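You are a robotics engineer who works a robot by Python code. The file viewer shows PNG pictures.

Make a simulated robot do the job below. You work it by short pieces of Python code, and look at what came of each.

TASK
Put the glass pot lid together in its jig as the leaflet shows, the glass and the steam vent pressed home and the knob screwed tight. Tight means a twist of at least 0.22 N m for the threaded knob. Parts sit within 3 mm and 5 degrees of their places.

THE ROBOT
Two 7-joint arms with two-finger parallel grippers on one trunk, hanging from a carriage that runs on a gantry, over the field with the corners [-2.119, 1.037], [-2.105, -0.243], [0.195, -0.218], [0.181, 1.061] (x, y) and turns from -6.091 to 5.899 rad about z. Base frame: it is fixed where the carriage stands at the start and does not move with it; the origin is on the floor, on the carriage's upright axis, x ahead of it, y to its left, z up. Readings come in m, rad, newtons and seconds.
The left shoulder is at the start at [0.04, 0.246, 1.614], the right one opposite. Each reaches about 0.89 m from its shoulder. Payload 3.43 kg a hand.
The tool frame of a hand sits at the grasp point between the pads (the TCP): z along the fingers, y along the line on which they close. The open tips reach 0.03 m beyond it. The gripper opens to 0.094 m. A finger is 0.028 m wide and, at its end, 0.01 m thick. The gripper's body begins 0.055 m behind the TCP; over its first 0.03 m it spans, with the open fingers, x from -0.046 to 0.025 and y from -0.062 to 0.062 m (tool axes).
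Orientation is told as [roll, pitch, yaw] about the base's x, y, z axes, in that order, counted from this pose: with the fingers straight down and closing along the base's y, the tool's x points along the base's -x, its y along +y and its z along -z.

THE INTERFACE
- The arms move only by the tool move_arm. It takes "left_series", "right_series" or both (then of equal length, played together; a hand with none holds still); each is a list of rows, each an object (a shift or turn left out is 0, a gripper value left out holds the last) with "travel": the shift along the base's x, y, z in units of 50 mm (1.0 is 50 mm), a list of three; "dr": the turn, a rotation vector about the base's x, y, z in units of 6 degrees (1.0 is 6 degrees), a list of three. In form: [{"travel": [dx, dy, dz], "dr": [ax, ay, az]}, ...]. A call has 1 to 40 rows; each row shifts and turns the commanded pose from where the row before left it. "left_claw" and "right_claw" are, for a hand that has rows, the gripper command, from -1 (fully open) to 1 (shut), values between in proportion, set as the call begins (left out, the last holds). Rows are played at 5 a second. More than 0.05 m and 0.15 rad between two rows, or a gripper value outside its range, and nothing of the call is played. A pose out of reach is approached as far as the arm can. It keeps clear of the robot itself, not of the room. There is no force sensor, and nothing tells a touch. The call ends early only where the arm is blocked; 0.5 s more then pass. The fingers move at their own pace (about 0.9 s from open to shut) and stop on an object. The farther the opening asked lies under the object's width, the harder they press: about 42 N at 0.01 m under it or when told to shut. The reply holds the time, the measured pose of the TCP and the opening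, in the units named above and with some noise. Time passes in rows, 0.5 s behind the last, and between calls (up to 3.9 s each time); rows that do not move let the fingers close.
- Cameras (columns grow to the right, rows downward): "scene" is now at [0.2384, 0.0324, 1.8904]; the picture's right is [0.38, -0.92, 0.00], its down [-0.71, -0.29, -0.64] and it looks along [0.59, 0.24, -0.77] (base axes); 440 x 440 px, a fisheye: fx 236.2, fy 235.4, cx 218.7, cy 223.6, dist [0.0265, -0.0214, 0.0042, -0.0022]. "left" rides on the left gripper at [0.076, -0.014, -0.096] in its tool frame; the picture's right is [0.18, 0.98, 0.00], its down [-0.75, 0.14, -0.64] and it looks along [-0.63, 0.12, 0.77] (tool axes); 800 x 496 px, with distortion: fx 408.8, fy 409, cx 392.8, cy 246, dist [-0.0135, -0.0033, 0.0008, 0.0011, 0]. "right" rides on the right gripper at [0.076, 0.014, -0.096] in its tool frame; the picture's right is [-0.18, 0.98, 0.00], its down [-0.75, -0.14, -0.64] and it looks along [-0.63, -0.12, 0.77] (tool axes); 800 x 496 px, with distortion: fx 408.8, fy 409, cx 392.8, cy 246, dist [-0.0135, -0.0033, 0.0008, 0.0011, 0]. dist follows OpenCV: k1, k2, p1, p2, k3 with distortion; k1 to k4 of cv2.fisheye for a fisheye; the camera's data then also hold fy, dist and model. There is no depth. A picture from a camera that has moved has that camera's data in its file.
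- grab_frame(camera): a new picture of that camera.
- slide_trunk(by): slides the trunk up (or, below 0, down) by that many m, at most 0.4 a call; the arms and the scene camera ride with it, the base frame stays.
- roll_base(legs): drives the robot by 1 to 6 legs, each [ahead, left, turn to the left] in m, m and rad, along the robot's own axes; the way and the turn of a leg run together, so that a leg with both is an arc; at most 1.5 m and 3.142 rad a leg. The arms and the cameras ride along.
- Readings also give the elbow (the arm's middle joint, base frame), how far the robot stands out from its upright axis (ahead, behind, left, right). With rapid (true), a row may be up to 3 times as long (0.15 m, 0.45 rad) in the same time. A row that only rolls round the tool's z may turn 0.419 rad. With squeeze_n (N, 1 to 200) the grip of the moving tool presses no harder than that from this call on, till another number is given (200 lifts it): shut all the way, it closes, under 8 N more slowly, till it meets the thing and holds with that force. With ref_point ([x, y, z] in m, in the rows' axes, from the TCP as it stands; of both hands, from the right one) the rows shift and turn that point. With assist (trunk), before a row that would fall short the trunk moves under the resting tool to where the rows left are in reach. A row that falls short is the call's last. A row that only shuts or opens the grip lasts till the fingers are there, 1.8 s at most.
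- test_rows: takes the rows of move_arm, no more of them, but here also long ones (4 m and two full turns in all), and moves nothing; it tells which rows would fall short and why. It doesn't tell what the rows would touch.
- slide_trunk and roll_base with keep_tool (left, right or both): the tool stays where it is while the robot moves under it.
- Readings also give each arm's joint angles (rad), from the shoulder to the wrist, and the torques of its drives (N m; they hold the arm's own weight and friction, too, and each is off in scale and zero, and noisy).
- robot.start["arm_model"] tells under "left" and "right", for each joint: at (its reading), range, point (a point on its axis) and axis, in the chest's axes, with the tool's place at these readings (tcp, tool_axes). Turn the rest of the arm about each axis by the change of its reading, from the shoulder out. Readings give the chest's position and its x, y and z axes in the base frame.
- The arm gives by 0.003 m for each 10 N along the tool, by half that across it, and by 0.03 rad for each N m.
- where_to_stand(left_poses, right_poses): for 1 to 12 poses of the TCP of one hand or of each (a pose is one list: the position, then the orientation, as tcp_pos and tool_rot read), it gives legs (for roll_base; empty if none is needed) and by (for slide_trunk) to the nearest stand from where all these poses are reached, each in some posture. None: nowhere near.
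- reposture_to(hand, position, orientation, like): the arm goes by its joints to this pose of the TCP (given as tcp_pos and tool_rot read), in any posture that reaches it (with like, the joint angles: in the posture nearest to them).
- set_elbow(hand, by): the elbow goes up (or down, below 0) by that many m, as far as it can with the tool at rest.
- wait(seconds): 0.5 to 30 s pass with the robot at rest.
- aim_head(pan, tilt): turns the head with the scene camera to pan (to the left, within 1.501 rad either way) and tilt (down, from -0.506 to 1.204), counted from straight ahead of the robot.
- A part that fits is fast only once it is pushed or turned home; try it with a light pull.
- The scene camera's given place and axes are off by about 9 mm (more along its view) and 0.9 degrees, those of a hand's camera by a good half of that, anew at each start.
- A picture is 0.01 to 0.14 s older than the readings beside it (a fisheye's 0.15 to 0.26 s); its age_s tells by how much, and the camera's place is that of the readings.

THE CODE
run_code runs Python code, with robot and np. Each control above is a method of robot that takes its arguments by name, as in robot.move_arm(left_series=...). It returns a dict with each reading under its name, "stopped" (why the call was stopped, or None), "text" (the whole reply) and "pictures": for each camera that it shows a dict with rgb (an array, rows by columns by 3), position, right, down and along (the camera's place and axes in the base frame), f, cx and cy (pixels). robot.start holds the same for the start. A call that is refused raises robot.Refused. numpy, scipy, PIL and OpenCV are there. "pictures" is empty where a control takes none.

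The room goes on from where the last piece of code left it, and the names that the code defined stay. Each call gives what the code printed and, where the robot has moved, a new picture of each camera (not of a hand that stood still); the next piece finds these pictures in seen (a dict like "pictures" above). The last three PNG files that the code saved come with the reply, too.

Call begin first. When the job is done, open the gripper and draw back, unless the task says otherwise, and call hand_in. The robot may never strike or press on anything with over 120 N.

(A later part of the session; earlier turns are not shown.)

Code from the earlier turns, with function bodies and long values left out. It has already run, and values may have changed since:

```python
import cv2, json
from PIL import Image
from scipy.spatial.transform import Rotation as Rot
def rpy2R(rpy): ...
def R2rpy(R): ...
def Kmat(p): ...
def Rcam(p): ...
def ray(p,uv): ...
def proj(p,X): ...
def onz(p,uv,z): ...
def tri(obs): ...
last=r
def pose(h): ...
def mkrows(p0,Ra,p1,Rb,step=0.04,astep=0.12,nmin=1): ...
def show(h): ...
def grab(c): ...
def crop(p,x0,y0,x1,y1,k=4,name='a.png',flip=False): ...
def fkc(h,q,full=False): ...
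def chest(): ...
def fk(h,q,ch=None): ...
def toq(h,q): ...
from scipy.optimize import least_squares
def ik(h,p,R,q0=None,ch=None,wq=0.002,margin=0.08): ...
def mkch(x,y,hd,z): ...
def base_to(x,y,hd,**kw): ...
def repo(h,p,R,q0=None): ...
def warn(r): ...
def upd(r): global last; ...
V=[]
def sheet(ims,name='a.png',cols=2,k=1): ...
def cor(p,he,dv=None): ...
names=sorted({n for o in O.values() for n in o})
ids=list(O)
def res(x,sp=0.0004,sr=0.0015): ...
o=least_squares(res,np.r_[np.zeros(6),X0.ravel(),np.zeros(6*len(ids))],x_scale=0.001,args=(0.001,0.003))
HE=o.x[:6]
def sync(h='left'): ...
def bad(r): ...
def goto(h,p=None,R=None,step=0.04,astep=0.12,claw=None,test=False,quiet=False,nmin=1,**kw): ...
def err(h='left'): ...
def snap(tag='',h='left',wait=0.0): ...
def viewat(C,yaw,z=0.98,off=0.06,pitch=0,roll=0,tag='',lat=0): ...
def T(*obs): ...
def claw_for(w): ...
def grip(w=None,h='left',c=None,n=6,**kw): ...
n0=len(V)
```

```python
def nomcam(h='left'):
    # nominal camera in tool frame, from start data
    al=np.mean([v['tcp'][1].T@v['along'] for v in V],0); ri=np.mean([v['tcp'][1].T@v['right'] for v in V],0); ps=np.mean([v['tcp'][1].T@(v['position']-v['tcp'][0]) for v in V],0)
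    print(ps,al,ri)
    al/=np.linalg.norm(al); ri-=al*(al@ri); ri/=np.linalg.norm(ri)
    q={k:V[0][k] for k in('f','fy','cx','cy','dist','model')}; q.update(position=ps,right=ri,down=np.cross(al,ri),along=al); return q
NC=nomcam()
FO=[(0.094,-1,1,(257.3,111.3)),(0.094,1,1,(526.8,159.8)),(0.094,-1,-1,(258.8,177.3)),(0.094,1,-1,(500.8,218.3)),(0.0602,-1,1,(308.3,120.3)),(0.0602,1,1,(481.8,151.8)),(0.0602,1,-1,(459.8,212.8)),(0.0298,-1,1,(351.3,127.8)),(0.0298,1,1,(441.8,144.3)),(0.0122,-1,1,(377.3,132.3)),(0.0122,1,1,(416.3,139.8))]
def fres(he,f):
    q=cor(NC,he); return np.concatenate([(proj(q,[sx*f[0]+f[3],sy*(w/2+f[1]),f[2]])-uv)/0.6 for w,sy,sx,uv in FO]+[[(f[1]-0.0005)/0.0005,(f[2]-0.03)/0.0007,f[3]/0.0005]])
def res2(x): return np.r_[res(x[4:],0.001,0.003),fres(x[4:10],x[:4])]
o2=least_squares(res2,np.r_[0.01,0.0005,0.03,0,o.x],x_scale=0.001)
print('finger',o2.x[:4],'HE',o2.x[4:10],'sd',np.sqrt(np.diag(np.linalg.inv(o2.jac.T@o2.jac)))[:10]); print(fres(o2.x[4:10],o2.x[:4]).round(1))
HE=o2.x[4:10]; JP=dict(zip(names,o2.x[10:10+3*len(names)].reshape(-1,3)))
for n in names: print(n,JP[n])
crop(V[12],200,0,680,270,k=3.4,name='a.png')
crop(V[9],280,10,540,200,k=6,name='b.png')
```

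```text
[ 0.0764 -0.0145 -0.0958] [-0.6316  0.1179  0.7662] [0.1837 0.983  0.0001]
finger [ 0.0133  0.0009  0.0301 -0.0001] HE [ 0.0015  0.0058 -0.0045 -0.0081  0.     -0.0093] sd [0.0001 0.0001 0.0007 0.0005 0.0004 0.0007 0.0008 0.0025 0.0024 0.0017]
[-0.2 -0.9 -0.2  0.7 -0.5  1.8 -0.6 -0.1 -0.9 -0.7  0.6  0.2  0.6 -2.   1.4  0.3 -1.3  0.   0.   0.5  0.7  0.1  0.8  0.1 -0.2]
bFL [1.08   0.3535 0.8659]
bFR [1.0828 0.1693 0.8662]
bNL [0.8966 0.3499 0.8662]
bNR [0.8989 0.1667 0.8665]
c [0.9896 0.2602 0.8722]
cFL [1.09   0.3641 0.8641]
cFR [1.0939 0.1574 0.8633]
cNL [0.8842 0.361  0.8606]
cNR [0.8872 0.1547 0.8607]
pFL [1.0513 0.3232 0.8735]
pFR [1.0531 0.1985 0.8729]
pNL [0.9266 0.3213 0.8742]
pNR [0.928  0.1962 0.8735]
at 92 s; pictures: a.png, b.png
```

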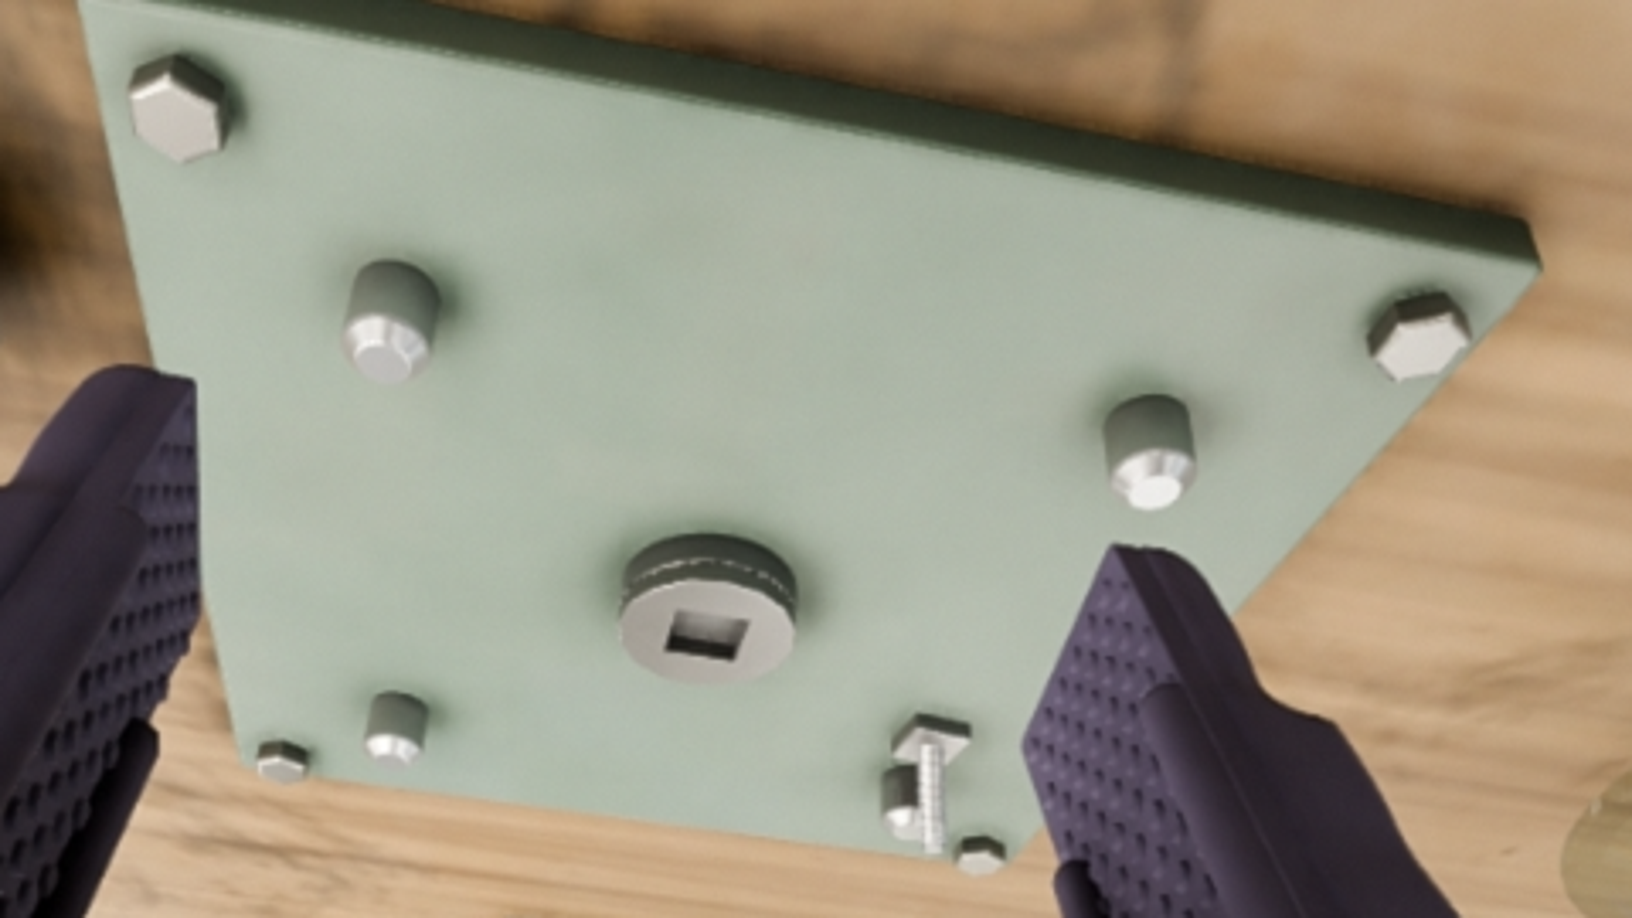

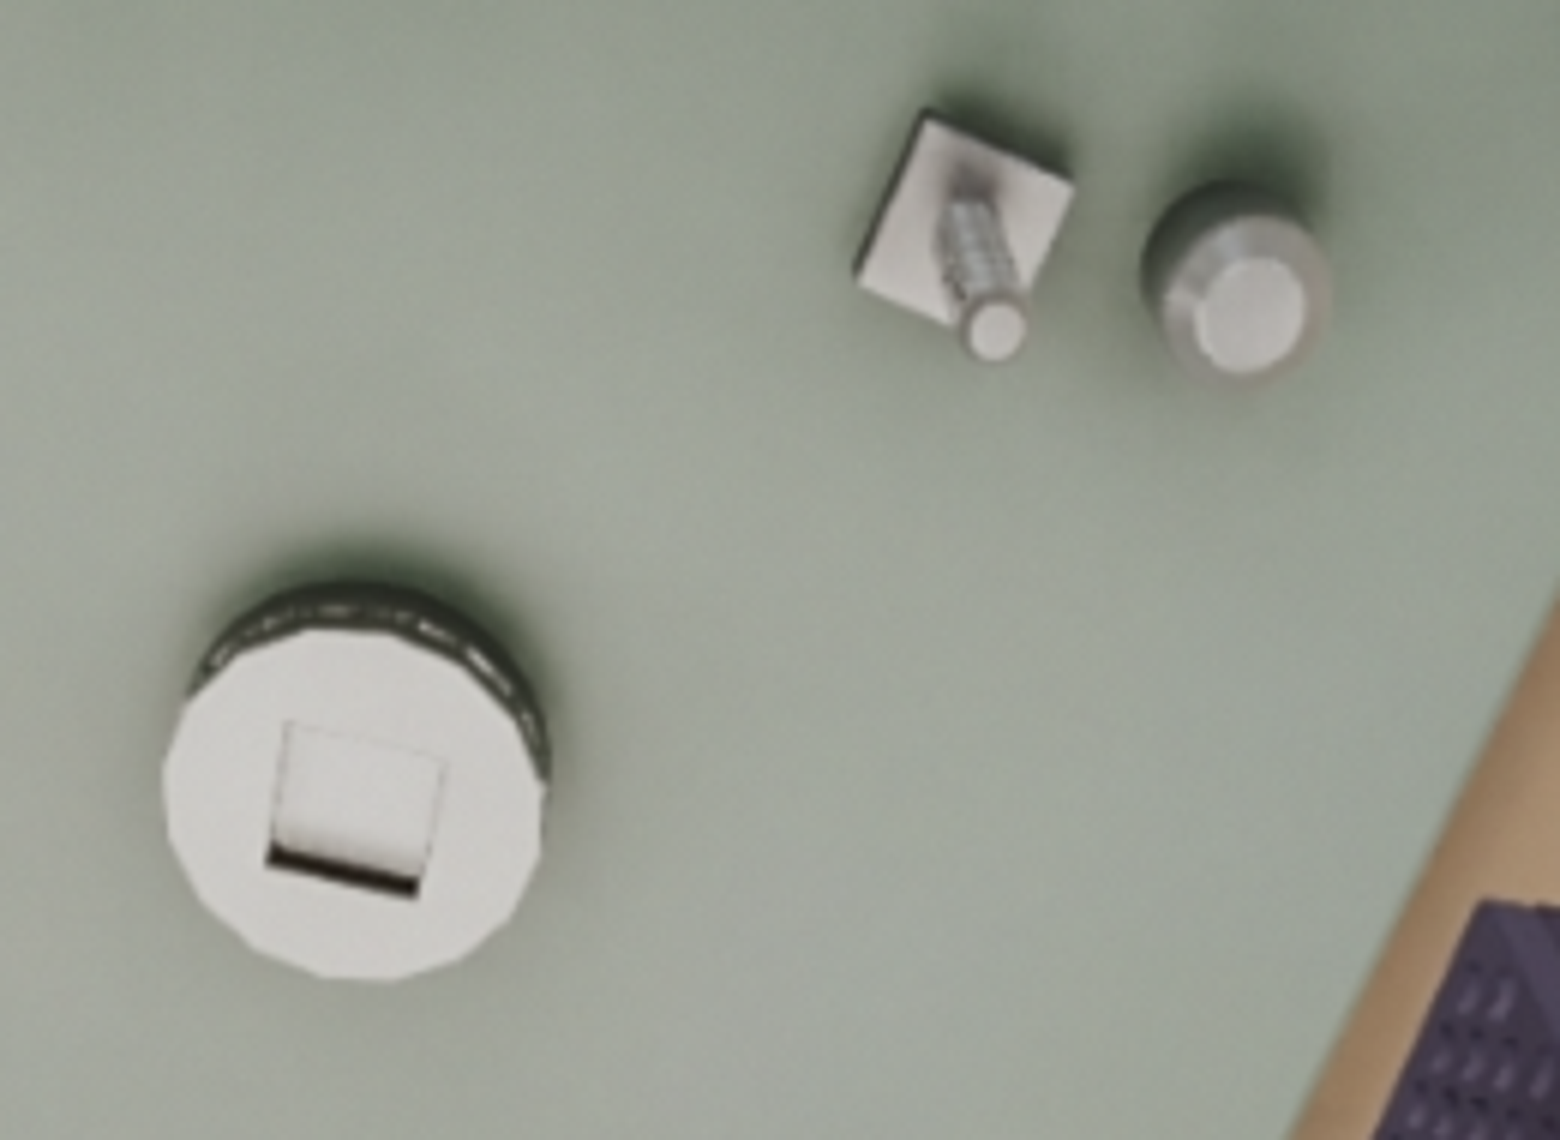

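```python
from scipy.ndimage import map_coordinates, gaussian_filter, gaussian_filter1d, binary_dilation
NC['position']=np.array([0.076,-0.014,-0.096])
def gmask(p):
    im=gaussian_filter(p['rgb'].astype(float),(1,1,0))
    m=(im[...,2]>im[...,1]+3)&(im[...,0]>im[...,1]+0)&(im[...,2]>im[...,0]-2)&(im.sum(2)<520)
    m=cv2.morphologyEx(m.astype(np.uint8),cv2.MORPH_OPEN,np.ones((5,5),np.uint8))
    cv2.fillPoly(m,[np.array([(0,495),(0,440),(15,330),(50,275),(85,235),(150,245),(400,280),(640,305),(695,345),(720,430),(770,495)],np.int32)],1)
    return binary_dilation(m>0,iterations=4)
def edges(p,X,Tn,chan,pol=0,L=4,thr=3,mask=None):
    """X: 3D points, Tn: 3D offset direction (outward). returns idx, measured uv, normals"""
    u=proj(p,X).reshape(-1,2); ut=proj(p,X+1e-4*Tn[0]).reshape(-1,2)-u; un=proj(p,X+1e-4*Tn[1]).reshape(-1,2)-u
    t=ut/np.linalg.norm(ut,axis=1)[:,None]; n=np.c_[t[:,1],-t[:,0]]; n*=np.sign((n*un).sum(1))[:,None]
    ss=np.arange(-L-1.5,L+1.51,0.25); out=[]
    front=((X-p['position'])@p['along']>0.03)&(((X-p['position'])@p['along'])/np.linalg.norm(X-p['position'],axis=1)>0.6)
    for i in range(len(X)):
        if not front[i]: continue
        c=u[i]+ss[:,None]*n[i]
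        if c.min()<2 or c[:,0].max()>797 or c[:,1].max()>493: continue
        if mask is not None and mask[c[:,1].astype(int),c[:,0].astype(int)].any(): continue
        pr=np.mean([map_coordinates(chan,(c+k*t[i]).T[::-1],order=1) for k in(-1,0,1)],0)
        g=gaussian_filter1d(pr,2.5,order=1)*4
        g=np.abs(g) if pol==0 else g*pol
        j=6+np.argmax(g[6:-6])
        if g[j]<thr or g[j]<g[j-1] or g[j]<g[j+1]: continue
        d=0.5*(g[j-1]-g[j+1])/(g[j-1]-2*g[j]+g[j+1]-1e-9)
        out.append((i,*(u[i]+(ss[j]+d*0.25)*n[i]),*n[i]))
    out=np.array(out).reshape(-1,5); return out[:,0].astype(int),out[:,1:3],out[:,3:5]
def circ(c,r,n=48,ax=None,a0=0,a1=2*np.pi):
    a=np.linspace(a0,a1,n,endpoint=False); e=np.c_[np.cos(a),np.sin(a),0*a]; t=np.c_[-np.sin(a),np.cos(a),0*a]
    if ax is not None: e=e@ax.T; t=t@ax.T
    return np.array(c)+r*e,(t,e)
def square(c,h,yaw,n=30,trim=0.9):
    X=[];t=[];e=[]
    for k in range(4):
        a=yaw+k*np.pi/2; ee=np.array([np.cos(a),np.sin(a),0]); tt=np.array([-np.sin(a),np.cos(a),0])
        for s_ in np.linspace(-trim,trim,n): X.append(np.array(c)+h*ee+h*s_*tt); t.append(tt); e.append(ee)
    return np.array(X),(np.array(t),np.array(e))
def overlay(p,pts,box=None,k=3,name='a.png',cols=None,ret=False):
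    x0,y0,x1,y1=box or (0,0,800,340)
    im=cv2.resize(p['rgb'][y0:y1,x0:x1],None,fx=k,fy=k,interpolation=cv2.INTER_CUBIC).copy()
    cols=cols or [(255,0,0),(0,0,255),(255,255,0),(255,0,255),(0,255,255),(0,160,0)]
    for j,u in enumerate(pts):
        u=np.array(u,float); 
        if u.shape[-1]==3: u=proj(p,u)
        for a in u.reshape(-1,2):
            if np.abs(a).max()<3000: cv2.circle(im,(int(round(((a[0]-x0+0.5)*k-0.5)*16)),int(round(((a[1]-y0+0.5)*k-0.5)*16))),20,cols[j%6],-1,cv2.LINE_AA,4)
    if ret: return im
    Image.fromarray(im).save(name)
# jig parameters: cx,cy,zplate,yaw,half, zboss,rboss,hpocket, rpin(pos),zpin,rpintop
J=np.array([0.9897,0.2601,0.8612,0.013,0.1035,0.8722,0.016,0.0065,0.0883,0.8735,0.0035])
def jmodel(J):
    M={}
    M['plate']=square([J[0],J[1],J[2]],J[4],J[3],40,0.95)
    M['boss']=circ([J[0],J[1],J[5]],J[6],48)
    M['pocket']=square([J[0],J[1],J[5]],J[7],J[3],6,0.7)
    ps=[circ([J[0]+J[8]*np.cos(J[3]+np.pi/4+k*np.pi/2),J[1]+J[8]*np.sin(J[3]+np.pi/4+k*np.pi/2),J[9]],J[10],12) for k in range(4)]
    M['pins']=(np.vstack([a[0] for a in ps]),(np.vstack([a[1][0] for a in ps]),np.vstack([a[1][1] for a in ps])))
    return M
dvs=o2.x[10+3*len(names):].reshape(-1,6)
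q=cor(V[9],HE,dvs[6]); M=jmodel(J)
overlay(q,[M[k][0] for k in M],(130,0,600,300),k=3.4)
q=cor(V[3],HE,dvs[0])
overlay(q,[M[k][0] for k in M],(220,0,660,310),k=3.6,name='b.png')
D=np.array([np.r_[v['position']-(v['cmd'][0]+v['cmd'][1]@NC['position']),v['tcp'][0]-v['cmd'][0],fk('left',v['q'],v['ch'])[0]-v['cmd'][0]] for v in V[16:]])*1000
print(D.round(1))
```

```text
[[ 1.6 -1.  -1.6  1.4 -0.4 -2.   1.5 -1.3 -2.2]
 [ 0.9 -0.5 -2.4  1.5 -0.3 -2.4  1.9 -1.  -2.4]
 [-0.2  0.2 -1.5  0.6  1.  -0.1  0.8 -0.9 -1.7]
 [ 1.2 -0.7 -1.4  0.3 -1.   0.5  1.9 -1.2 -0.8]
 [ 2.6 -1.9 -2.   2.  -0.6 -1.6  1.9 -2.1 -2.3]
 [ 2.1 -2.8 -2.5  1.7 -1.9 -1.7  0.7 -3.2 -2.8]
 [ 1.4 -1.6 -2.3 -0.3 -0.6 -1.8  0.7 -1.1 -1.7]
 [ 3.3 -2.   0.8  2.4 -0.1  0.9  2.6 -1.5 -0.2]
 [ 3.3 -2.   0.8  2.4 -0.1  0.9  2.6 -1.5 -0.2]
 [ 3.3 -2.   0.8  2.4 -0.1  0.9  2.6 -1.5 -0.2]
 [ 3.3 -2.   0.8  2.4 -0.1  0.9  2.6 -1.5 -0.2]
 [ 3.3 -2.   0.8  2.4 -0.1  0.9  2.6 -1.5 -0.2]]
at 92 s; pictures: a.png, b.png
```

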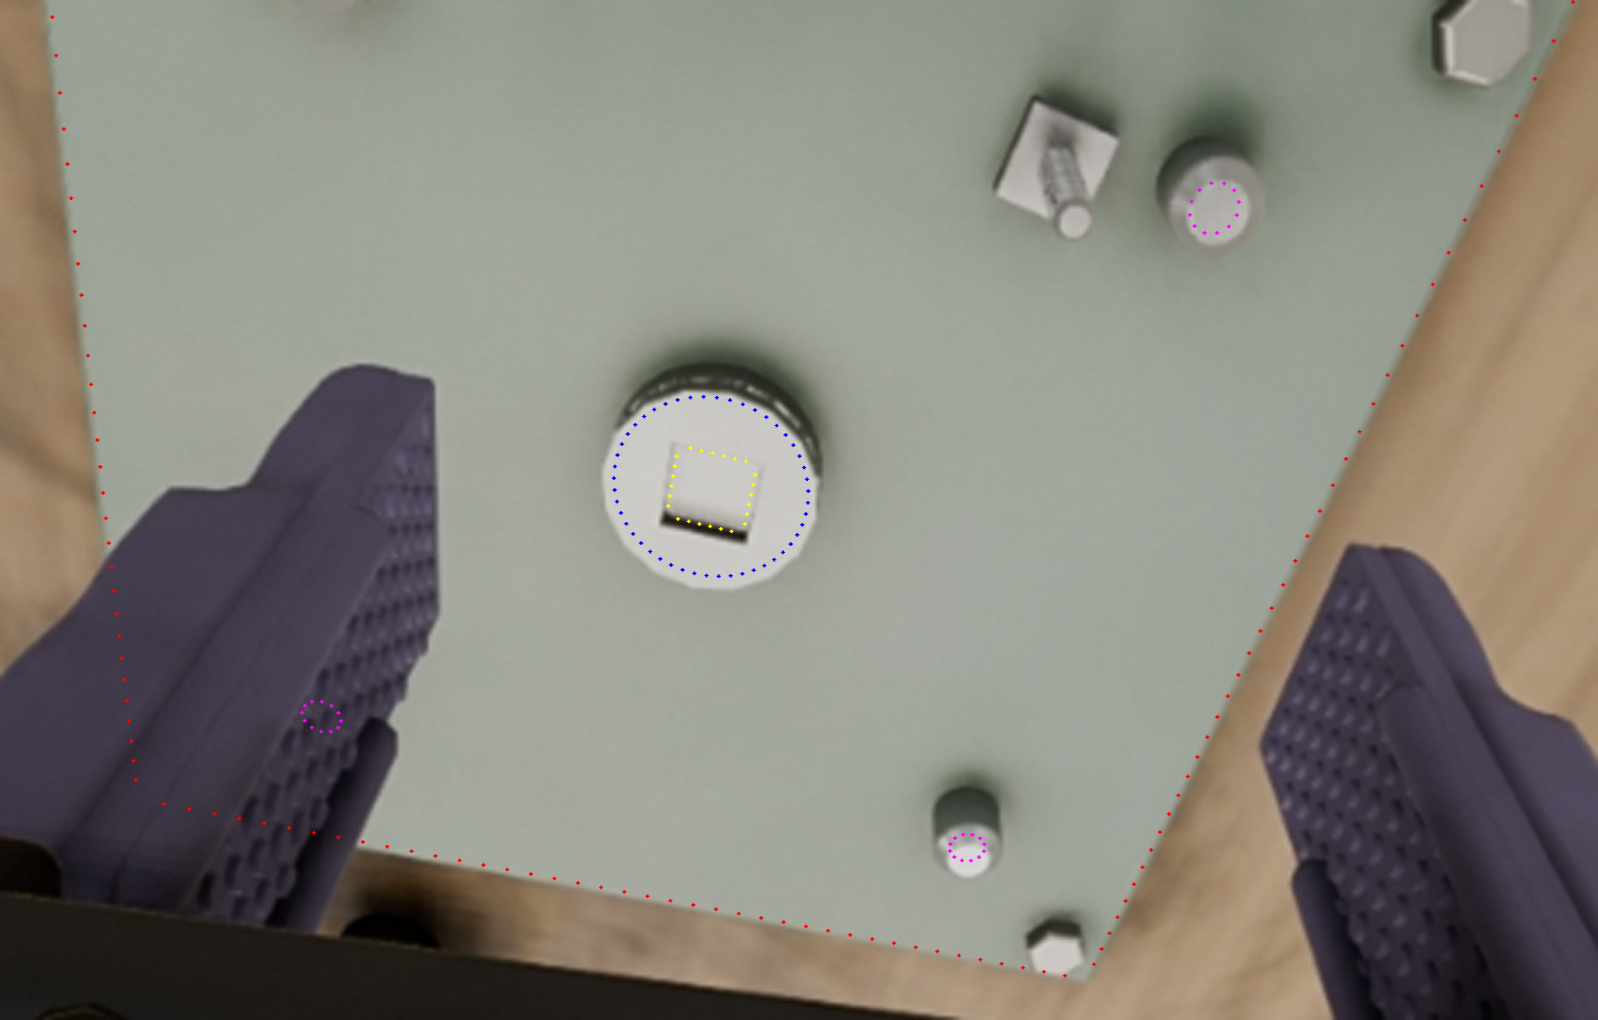

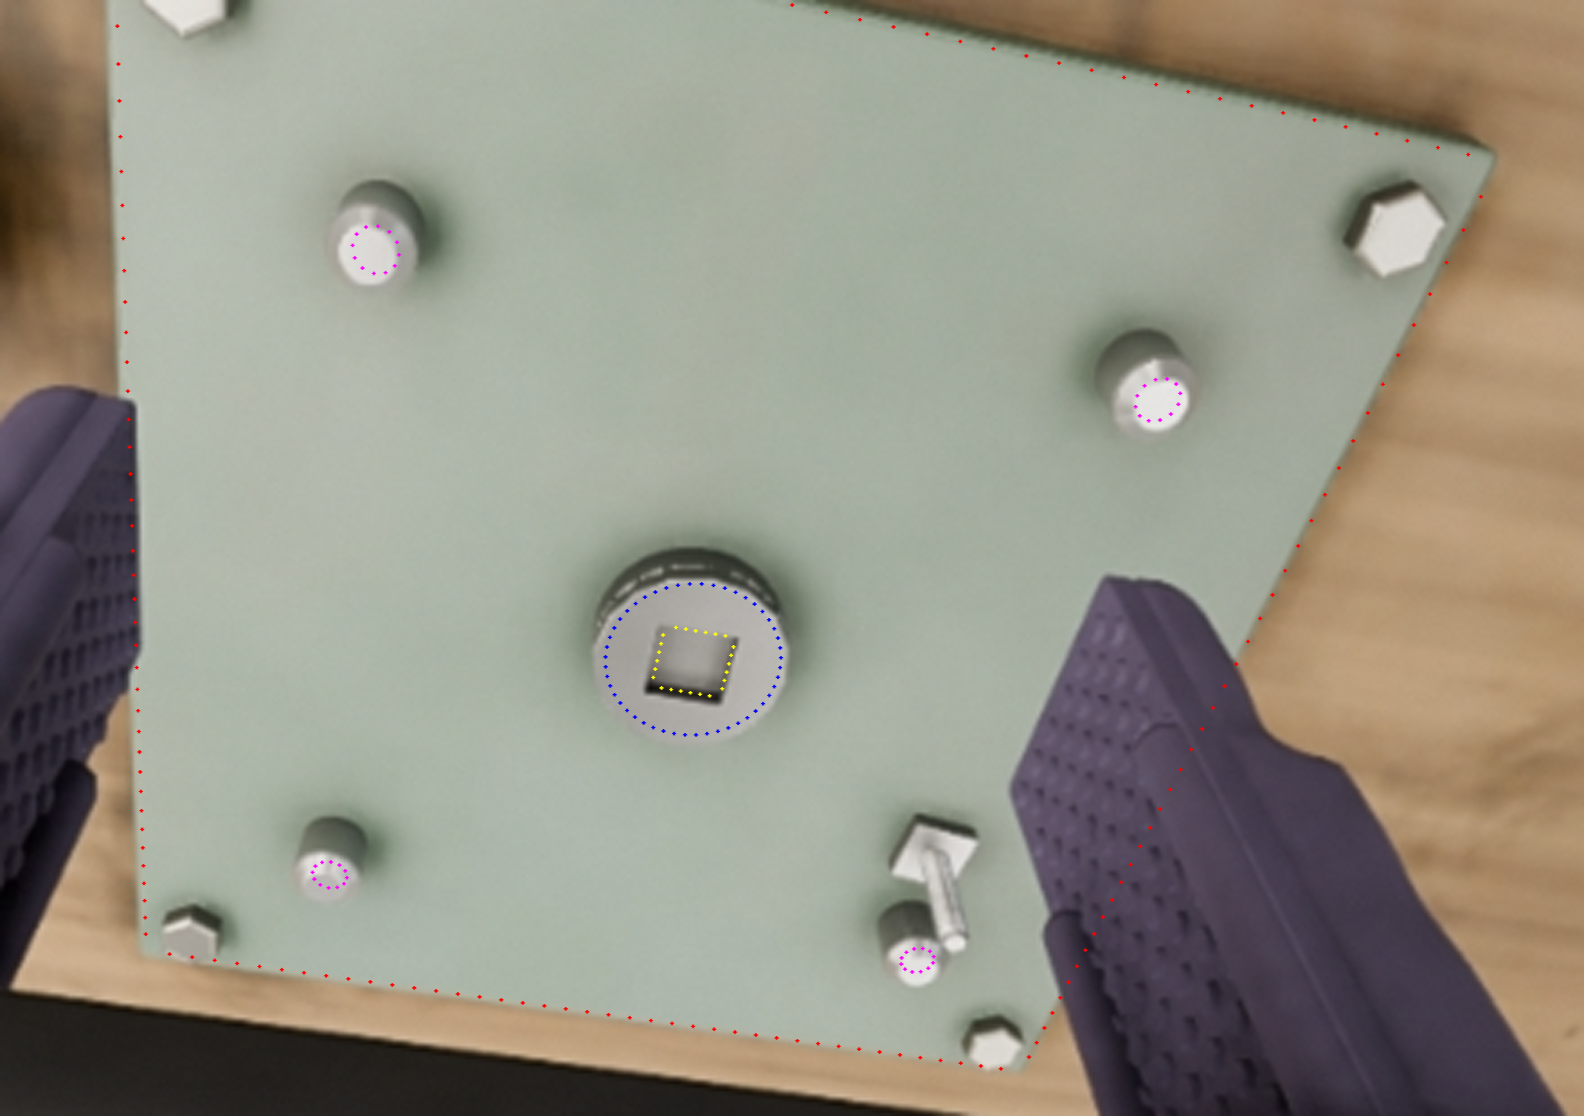

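```python
def chans(p):
    im=p['rgb'].astype(float); 
    return dict(I=im.mean(2),GR=(im[...,1]-im[...,0]),GM=(im[...,1]-0.5*(im[...,0]+im[...,2])),RB=im[...,0]-im[...,2],R=im[...,0],G=im[...,1],B=im[...,2])
def jig_meas(q,J,L=4,use=('plate','boss','pocket','pins'),extra=None):
    ch=chans(q); m=gmask(q); M=jmodel(J); out=[]
    if extra is not None: m=m|extra
    if 'plate' in use:
        X,Tn=M['plate']; near=((q['position']-X)*Tn[1]).sum(1)
        i,u,n=edges(q,X,Tn,ch['GR'],-1,L,4,m); k=near[i]<-0.005; out.append(('plate',i[k],u[k],n[k],0.3))
        i,u,n=edges(q,X,Tn,ch['G'],-1,L,6,m); k=near[i]>0.02; out.append(('plateN',i[k],u[k],n[k],0.4))
    if 'boss' in use:
        X,Tn=M['boss']; near=((q['position']-X)*Tn[1]).sum(1)
        i,u,n=edges(q,X,Tn,ch['I'],-1,L,4,m); out.append(('boss',i,u,n,0.4))
    if 'pocket' in use:
        X,Tn=M['pocket']; near=((q['position']-X)*Tn[1]).sum(1)
        i,u,n=edges(q,X,Tn,ch['I'],1,min(L,3),8,m); k=near[i]<-0.02; out.append(('pocket',i[k],u[k],n[k],0.4))
    if 'pins' in use:
        X,Tn=M['pins']; i,u,n=edges(q,X,Tn,ch['I'],-1,min(L,2.5),5,m); out.append(('pins',i,u,n,0.8))
    return out
def jig_res(q,M,meas,bev):
    o=[]
    for k,i,u,n,sg in meas:
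        if len(i)==0: continue
        X=M['plate'][0][i]+bev*M['plate'][1][1][i] if k=='plateN' else M[k][0][i]
        o.append(((proj(q,X).reshape(-1,2)-u)*n).sum(1)/sg)
    return np.concatenate(o) if o else np.zeros(0)
def avgcam(v):
    # camera pose from the mean of the picture's pose and the TCP reading
    t,R=v['tcp']; Rn=R@Rcam(NC); pn=t+R@NC['position']; q=dict(v)
    Rm=Rot.from_matrix([Rn,Rcam(v)]).mean().as_matrix(); q['position']=(pn+v['position'])/2; q['right'],q['down'],q['along']=Rm.T; return q
J=np.array([0.9897,0.2601,0.8612,0.013,0.1038,0.8725,0.0178,0.0075,0.0883,0.875,0.0043])
jid=[1,2,3,4,5,6,7,8,9,10,11,12,13,14,15,23]
VA={i:avgcam(V[i]) for i in jid}
dv=np.zeros((len(jid),6))
for k,i in enumerate(jid):
    if i in ids:
        q=cor(V[i],HE,dvs[ids.index(i)]); a=cor(VA[i],HE); dv[k]=np.r_[q['position']-a['position'],Rot.from_matrix(Rcam(q)@Rcam(a).T).as_rotvec()]
FG=o2.x[:4].copy(); bev=0.0
from scipy.sparse import lil_matrix
def rob(r): return np.sign(r)*np.sqrt(2*np.log1p(r*r/2))
for L in (6,4,2.5):
    ms=[jig_meas(cor(VA[i],HE,dv[k]),J,L) for k,i in enumerate(jid)]
    def rr(x):
        he=x[:6];f=x[6:10];Jx=x[10:21];b=x[21];d=x[22:].reshape(-1,6);M=jmodel(Jx)
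        return np.concatenate([0.5*rob(jig_res(cor(VA[i],he,d[k]),M,ms[k],b)) for k,i in enumerate(jid)]+[(d[:,:3]/0.0007).ravel(),(d[:,3:]/0.0015).ravel(),he[:3]/0.005,he[3:]/0.01,fres(he,f)])
    oo=least_squares(rr,np.r_[HE,FG,J,bev,dv.ravel()],x_scale=0.001,max_nfev=15)
    x=oo.x; HE=x[:6];FG=x[6:10];J=x[10:21];bev=x[21];dv=x[22:].reshape(-1,6)
    print(L,'HE',HE,'F',FG,'\n J',J,bev,np.sqrt(np.mean(oo.fun**2)))
print(np.sqrt(np.diag(np.linalg.inv(oo.jac.T@oo.jac)))[:22]*1000); print((dv*1000).round(1))
M=jmodel(J); overlay(cor(VA[9],HE,dv[8]),[M[k][0] for k in M],(130,0,600,300),k=3.4)
```

```text
6 HE [ 0.0004  0.0057 -0.0048 -0.0063  0.0039 -0.006 ] F [ 0.0133  0.0009  0.0299 -0.0001] 
 J [0.9895 0.2599 0.8603 0.0135 0.1048 0.8725 0.0176 0.0074 0.0888 0.8759 0.0042] -9.71452249664756e-05 0.28335387491013997
4 HE [ 0.0004  0.0057 -0.0047 -0.0062  0.0039 -0.0061] F [ 0.0133  0.0009  0.0299 -0.0001] 
 J [0.9895 0.2599 0.8603 0.0136 0.1048 0.8725 0.0176 0.0074 0.0889 0.8759 0.0043] -0.00012446006185282506 0.2691055997723858
2.5 HE [ 0.0004  0.0057 -0.0048 -0.0063  0.0039 -0.0061] F [ 0.0133  0.0009  0.0299 -0.0001] 
 J [0.9895 0.2599 0.8603 0.0136 0.1049 0.8725 0.0176 0.0074 0.0889 0.8759 0.0043] -0.00012284740596245683 0.26290725333357423
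[0.1671 0.5006 0.6468 0.7386 1.0442 1.0496 0.0967 0.1193 0.6412 0.3205 0.2373 0.224  0.7623 1.3833 0.2117 0.7446 0.0407 0.051  0.1839 0.7487 0.0522
 0.1278]
[[-0.2 -0.1  0.2  0.5  0.   0.4]
 [ 0.1 -0.2  0.6  0.1 -0.3  0.5]
 [ 0.1  0.1 -0.5 -0.2 -0.  -0.1]
 [-0.2 -0.2 -0.1  0.1  0.  -0.1]
 [ 0.  -0.3 -0.2 -0.4  0.1 -0.1]
 [-0.7 -0.4  0.7  0.8  0.4  0.2]
 [-0.3  0.3  0.3  0.3  0.5 -0.1]
 [ 0.3 -0.4  0.3 -0.6 -0.5  0.4]
 [ 0.1  0.4  0.3  0.7 -0.  -0.6]
 [ 0.3 -0.3 -0.6 -0.5 -0.9  0.7]
 [-0.3  0.4 -0.7  1.2 -0.4 -0.3]
 [-0.5  1.  -0.   0.6  0.3  0.6]
 [ 1.1  0.1  0.2 -0.2 -0.9 -0.3]
 [ 0.   0.1 -0.  -0.4  0.6 -0.3]
 [ 0.5 -0.4 -0.4 -0.5 -0.1 -0.4]
 [-0.3 -0.1 -0.1  0.4  0.1 -0.4]]
at 92 s; pictures: a.png
```

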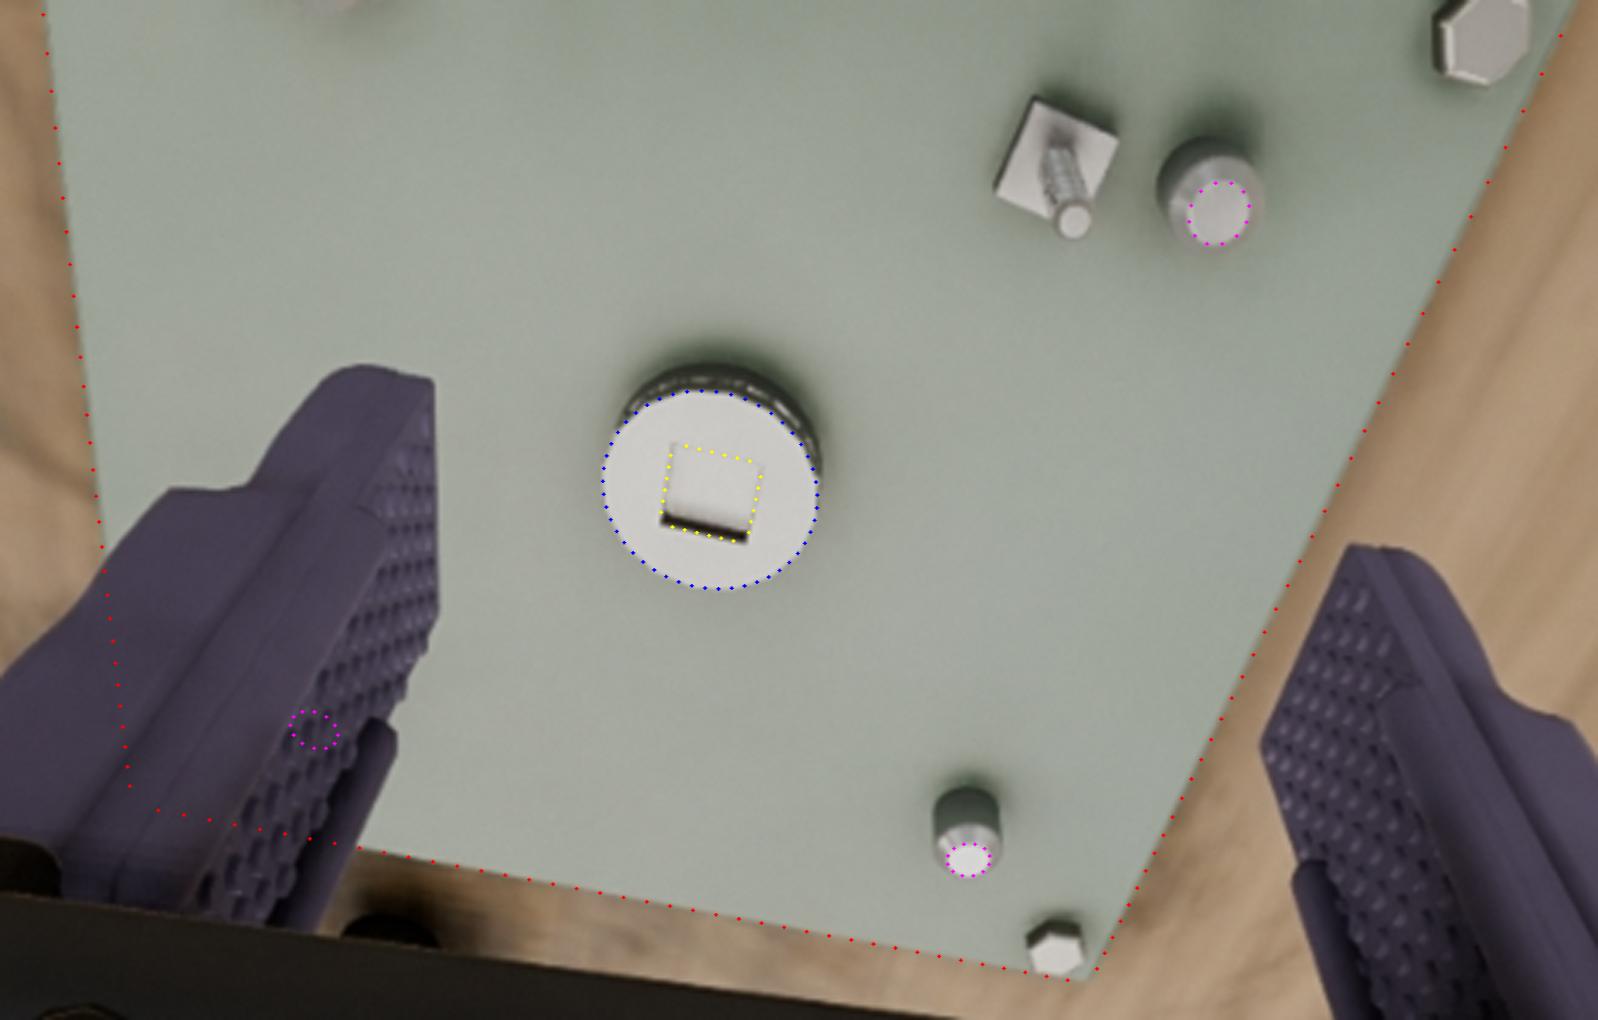

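```python
CT=cor(NC,HE)   # camera in tool frame
def toolpose(q):
    R=Rcam(q)@Rcam(CT).T; return q['position']-R@CT['position'],R
def loc(v,use=('plate','boss','pocket','pins'),extra=None,quiet=False,sp=0.001):
    a=avgcam(v); d=np.zeros(6); M=jmodel(J)
    for L in (6,3,2):
        ms=jig_meas(cor(a,HE,d),J,L,use,extra)
        o=least_squares(lambda d:np.r_[0.5*rob(jig_res(cor(a,HE,d),M,ms,bev)),d[:3]/sp,d[3:]/0.002],d,x_scale=0.001); d=o.x
    q=cor(a,HE,d); q['T']=toolpose(q)
    C=np.linalg.inv(o.jac.T@o.jac)
    if not quiet: print('loc d',(d*1000).round(1),'n',[len(m[1]) for m in ms],'rms %.2f'%np.sqrt(np.mean(o.fun**2)),'TCP',q['T'][0],R2rpy(q['T'][1]))
    return q
def raw(v):
    q=cor(avgcam(v),HE); q['T']=toolpose(q); return q
Q={i:loc(V[i],quiet=True) for i in (3,4,8,9,11,12,23)}
def TQ(*obs):
    X,e=tri([(Q[i],uv) for i,uv in obs]); print(X,np.round(e,1).tolist()); return X
tip=TQ((9,(280+995/6-.4,10+331/6-.4)),(23,(200+448/2-.25,80+324/2-.25)),(3,(220+955/3.6-.36,943/3.6-.36)))
def fit(qs,model,x0,specs,Ls=(4,2.5,2),prior=None,quiet=False):
    """model(x)->dict name:(X,Tn); specs: name->(chan,pol,thr,selector)"""
    x=np.array(x0,float)
    for L in Ls:
        M=model(x); ms=[]
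        for q in qs:
            ch=chans(q); m=q.get('mask'); m=gmask(q) if m is None else m
            for k,(c,pol,thr,sel) in specs.items():
                X,Tn=M[k]; i,u,n=edges(q,X,Tn,ch[c],pol,L,thr,m)
                if sel is not None and len(i):
                    dv_=q['position']-X; dv_[:,2]=0; dv_/=np.linalg.norm(dv_,axis=1)[:,None]
                    kk=sel((dv_*Tn[1]).sum(1))[i]; i,u,n=i[kk],u[kk],n[kk]
                if len(i): ms.append((q,k,i,u,n))
        def f(x):
            M=model(x); r=[rob(((proj(q,M[k][0][i]).reshape(-1,2)-u)*n).sum(1)/0.4) for q,k,i,u,n in ms]
            if prior is not None: r.append((x-np.array(x0))/np.array(prior))
            return np.concatenate(r)
        o=least_squares(f,x,x_scale=0.001); x=o.x
    if not quiet: print('fit',np.round(x,5),'sd',(np.sqrt(np.diag(np.linalg.pinv(o.jac.T@o.jac)))*1000).round(2),'n',len(o.fun),'rms %.2f'%np.sqrt(np.mean(o.fun**2)))
    return x
cs=[onz(Q[9],(280+a/6-.4,10+b/6-.4),0.8643) for a,b in((928,118),(1075,185),(860,283))]; print(cs)
e=cs[1]-cs[0]; print(np.arctan2(e[1],e[0]),np.linalg.norm(e))
def mscrew(x): return dict(head=square([x[0],x[1],x[2]],x[3],x[4],6,0.75),tip=circ([x[0],x[1],x[5]],x[6],16))
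S=fit(list(Q.values()),mscrew,[tip[0],tip[1],0.8643,0.007,np.arctan2(e[1],e[0]),tip[2],0.0018],dict(head=('I',-1,6,None),tip=('I',-1,5,None)),Ls=(2,1.5))
ims=[]
for i in (3,8,9,11,12,23):
    c=proj(Q[i],[S[0],S[1],0.875]).astype(int); m=mscrew(S); c[1]=max(c[1],35)
    ims.append(overlay(Q[i],[m['head'][0],m['tip'][0]],(c[0]-35,c[1]-35,c[0]+35,c[1]+35),k=7,ret=True))
sheet(ims,cols=3)
```

```text
[1.0287 0.3211 0.8924] [[0.0, 0.0], [-0.1, -0.1], [0.1, 0.0]]
[array([1.0232, 0.3285, 0.8643]), array([1.0366, 0.3269, 0.8643]), array([1.0218, 0.3149, 0.8643])]
-0.11590673759892865 0.013438087940536343
fit [ 1.0289  0.3211  0.8656  0.0069 -0.1157  0.8922  0.0019] sd [0.04 0.02 0.06 0.02 6.82 0.07 0.03] n 225 rms 0.43
at 92 s; pictures: a.png
```

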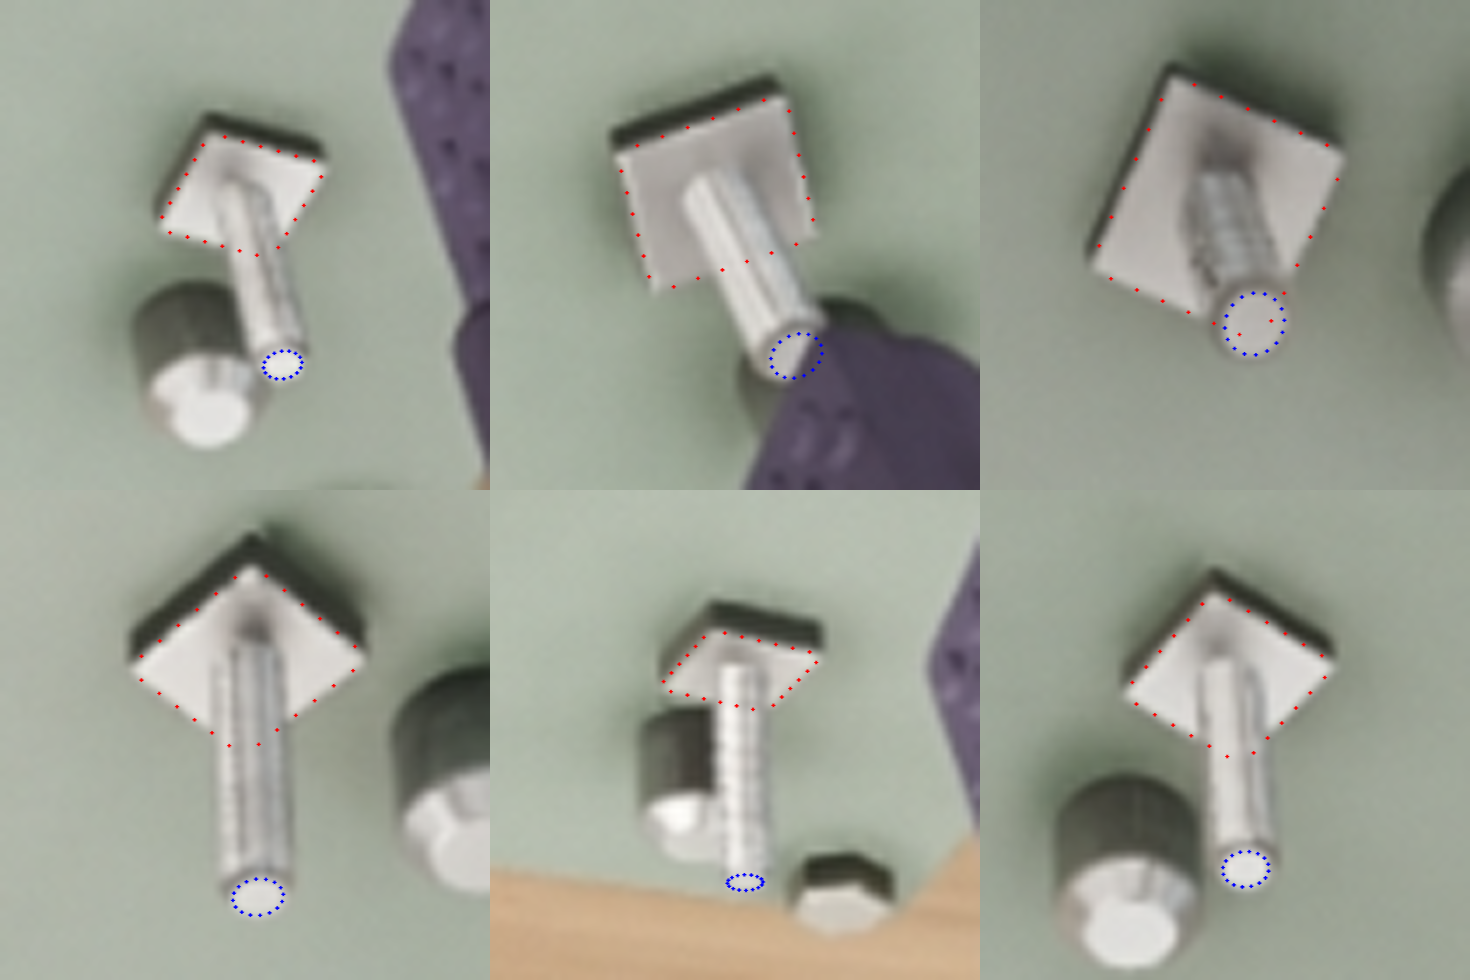

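```python
c,Cx=chest()
for z in (1.35,1.37,1.39):
    ch=(np.array([c[0],c[1],z]),Cx)
    for p in ([1.036,0.321,0.908],[1.036,0.321,0.94],[0.997,0.26,0.915],[0.997,0.26,0.95]):
        q,e=ik('left',p,[0,0,0],ch=ch); print(z,p,q.round(2),round(e,4))
goto('left',[1.0,0.3,0.955],[0,0,-0.116],claw=claw_for(0.02))
upd(robot.slide_trunk(by=-0.045,keep_tool='left')); sync(); show('left'); print(last['chest position'])
goto('left',[1.036,0.3203,0.935],[0,0,-0.116],step=0.02)
q=loc(snap('scr',wait=0.5))
m=mscrew(S); M=jmodel(J); overlay(q,[m['head'][0],m['tip'][0],M['plate'][0],M['pins'][0],M['boss'][0]],k=2)
```

```text
1.35 [1.036, 0.321, 0.908] [ 0.32  0.73  1.11  0.78 -0.24 -1.56  0.07] 0.0
1.35 [1.036, 0.321, 0.94] [ 0.33  0.72  1.13  0.88 -0.26 -1.66  0.07] 0.0
1.35 [0.997, 0.26, 0.915] [ 0.3   0.52  1.08  1.11 -0.25 -1.71  0.15] 0.0
1.35 [0.997, 0.26, 0.95] [ 0.32  0.53  1.09  1.19 -0.25 -1.8   0.14] 0.0
1.37 [1.036, 0.321, 0.908] [ 0.32  0.74  1.09  0.7  -0.23 -1.49  0.06] 0.0
1.37 [1.036, 0.321, 0.94] [ 0.32  0.73  1.11  0.82 -0.25 -1.6   0.07] 0.0
1.37 [0.997, 0.26, 0.915] [ 0.29  0.53  1.08  1.06 -0.25 -1.65  0.15] 0.0
1.37 [0.997, 0.26, 0.95] [ 0.3   0.52  1.09  1.15 -0.25 -1.75  0.15] 0.0
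1.39 [1.036, 0.321, 0.908] [ 0.34  0.77  1.06  0.6  -0.2  -1.42  0.04] 0.0001
1.39 [1.036, 0.321, 0.94] [ 0.32  0.74  1.1   0.75 -0.24 -1.54  0.07] 0.0
1.39 [0.997, 0.26, 0.915] [ 0.28  0.53  1.07  1.   -0.24 -1.6   0.16] 0.0
1.39 [0.997, 0.26, 0.95] [ 0.29  0.52  1.08  1.1  -0.25 -1.7   0.15] 0.0
left cmd [1.    0.3   0.955] [ 0.     0.    -0.116] | read-cmd mm [ 3.1 -2.3 -1.5] mrad [6. 2. 4.] w 0.0198 q [0.255, 0.606, 1.145, 0.934, -0.435, -1.587, 0.157]
left pos [1.0034, 0.2977, 0.9538] rot [0.006, 0.003, -0.11] w 0.0198 
   q [0.286, 0.588, 1.18, 1.063, -0.436, -1.723, 0.133] tq [7.92, 19.17, -0.34, 7.66, 0.01, 0.02, -0.08] elbow [0.6451, 0.2614, 1.1236]
[0.187, 0.1468, 1.3764]
left cmd [1.036  0.3203 0.935 ] [ 0.     0.    -0.116] | read-cmd mm [-1.5  1.3 -0.2] mrad [-4.  0. -2.] w 0.0198 q [0.316, 0.752, 1.121, 0.747, -0.387, -1.552, 0.079]
loc d [ 0.1  0.2 -0.7 -0.3  0.3 -0.4] n [56, 0, 24, 9, 23] rms 0.25 TCP [1.0345 0.3214 0.9344] [-0.0041  0.0012 -0.1184]
at 96 s; pictures: scene, right, left, a.png
```

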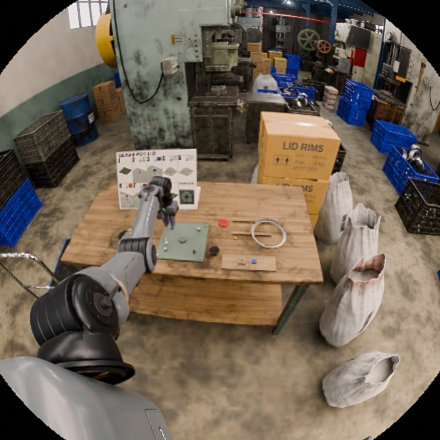

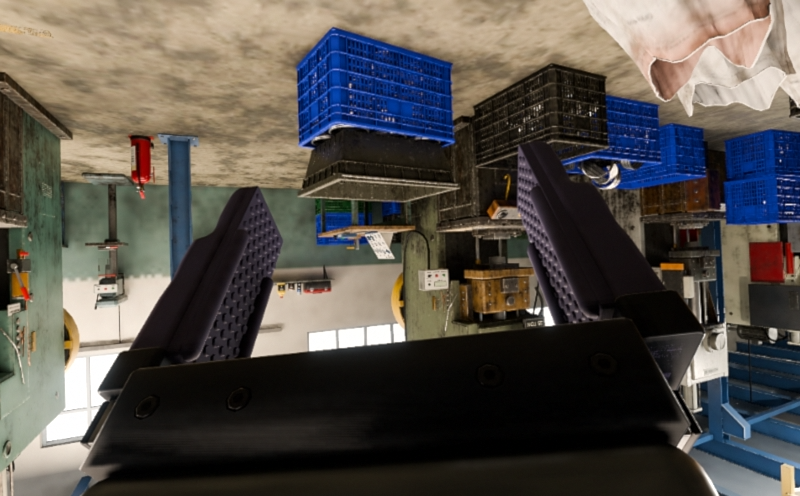

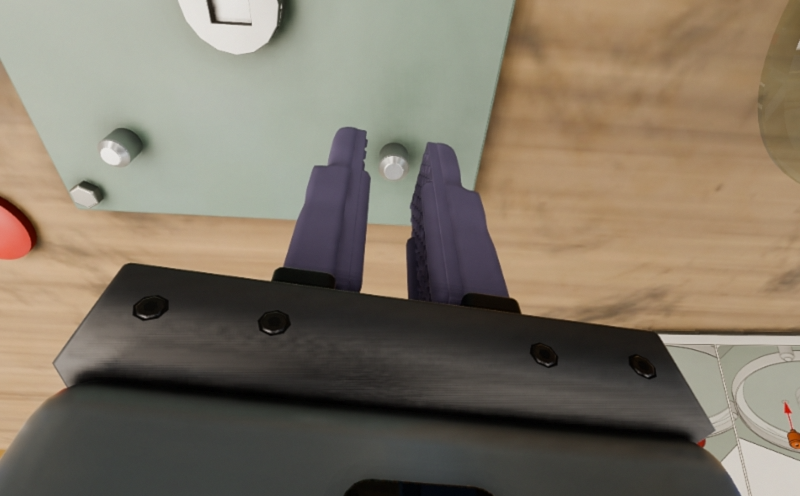

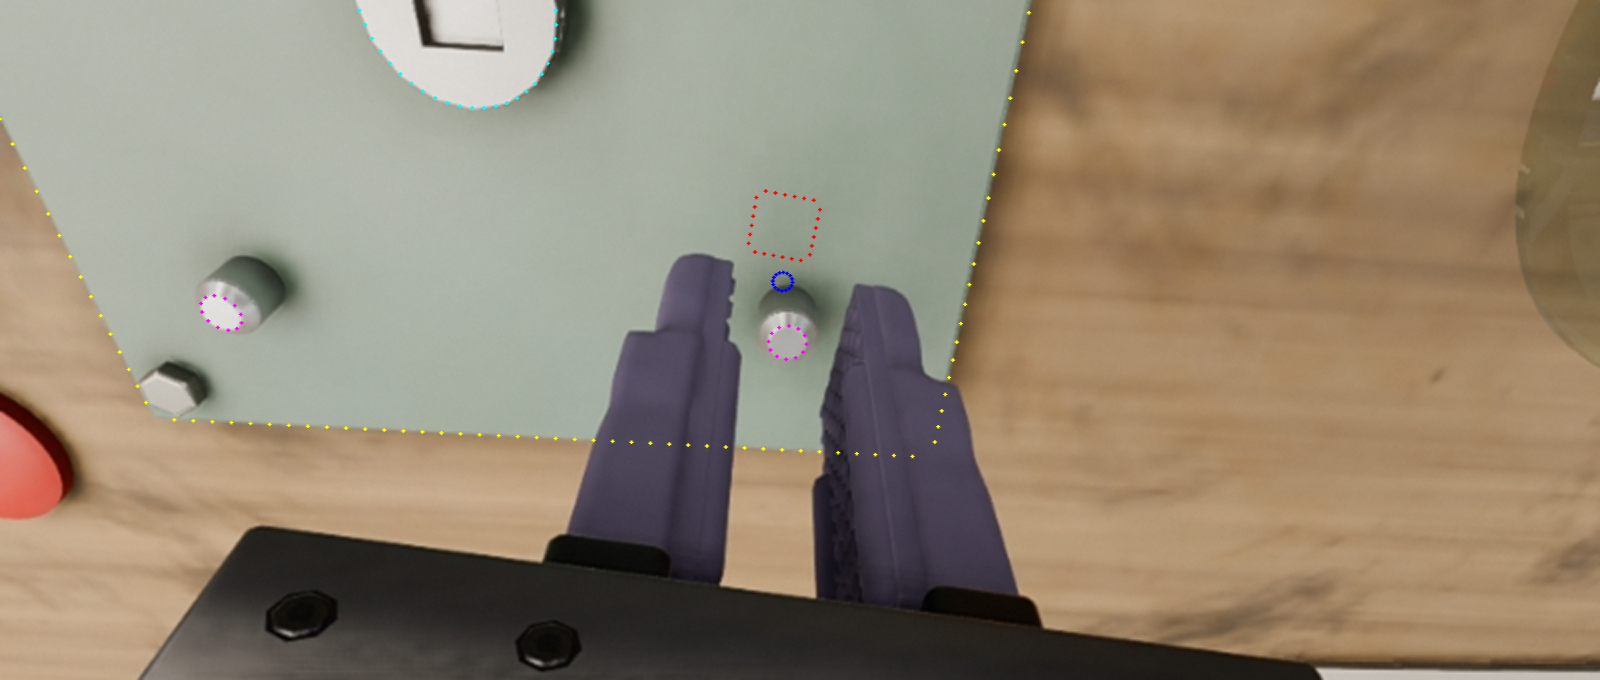

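```python
sc_before=seen['scene']
goto('left',[1.03,0.32,0.96],[0,-0.1,-0.116],step=0.02,claw=-1)
goto('left',[0.93,0.27,0.99],[0,-0.3,0])
q=loc(snap('look',wait=0.5))
crop(sc_before,110,180,300,290,k=8,name='a.png')
crop(grab('scene'),110,180,300,290,k=8,name='b.png')
```

```text
left cmd [1.03 0.32 0.96] [ 0.    -0.1   -0.116] | read-cmd mm [-0.3  0.6 -0.7] mrad [-4. -3. -3.] w 0.0936 q [0.272, 0.637, 1.218, 1.011, -0.445, -1.602, 0.091]
left cmd [0.93 0.27 0.99] [ 0.  -0.3  0. ] | read-cmd mm [-0.8  1.2 -1.3] mrad [ -7. -10.  -1.] w 0.0936 q [0.194, 0.19, 1.281, 1.737, -0.463, -1.686, 0.204]
loc d [-0.5  0.2  0.5  0.3  1.2  1.4] n [87, 0, 26, 6, 27] rms 0.23 TCP [0.9285 0.2712 0.9889] [-0.0071 -0.3049 -0.0009]
at 99 s; pictures: scene, left, a.png, b.png
```

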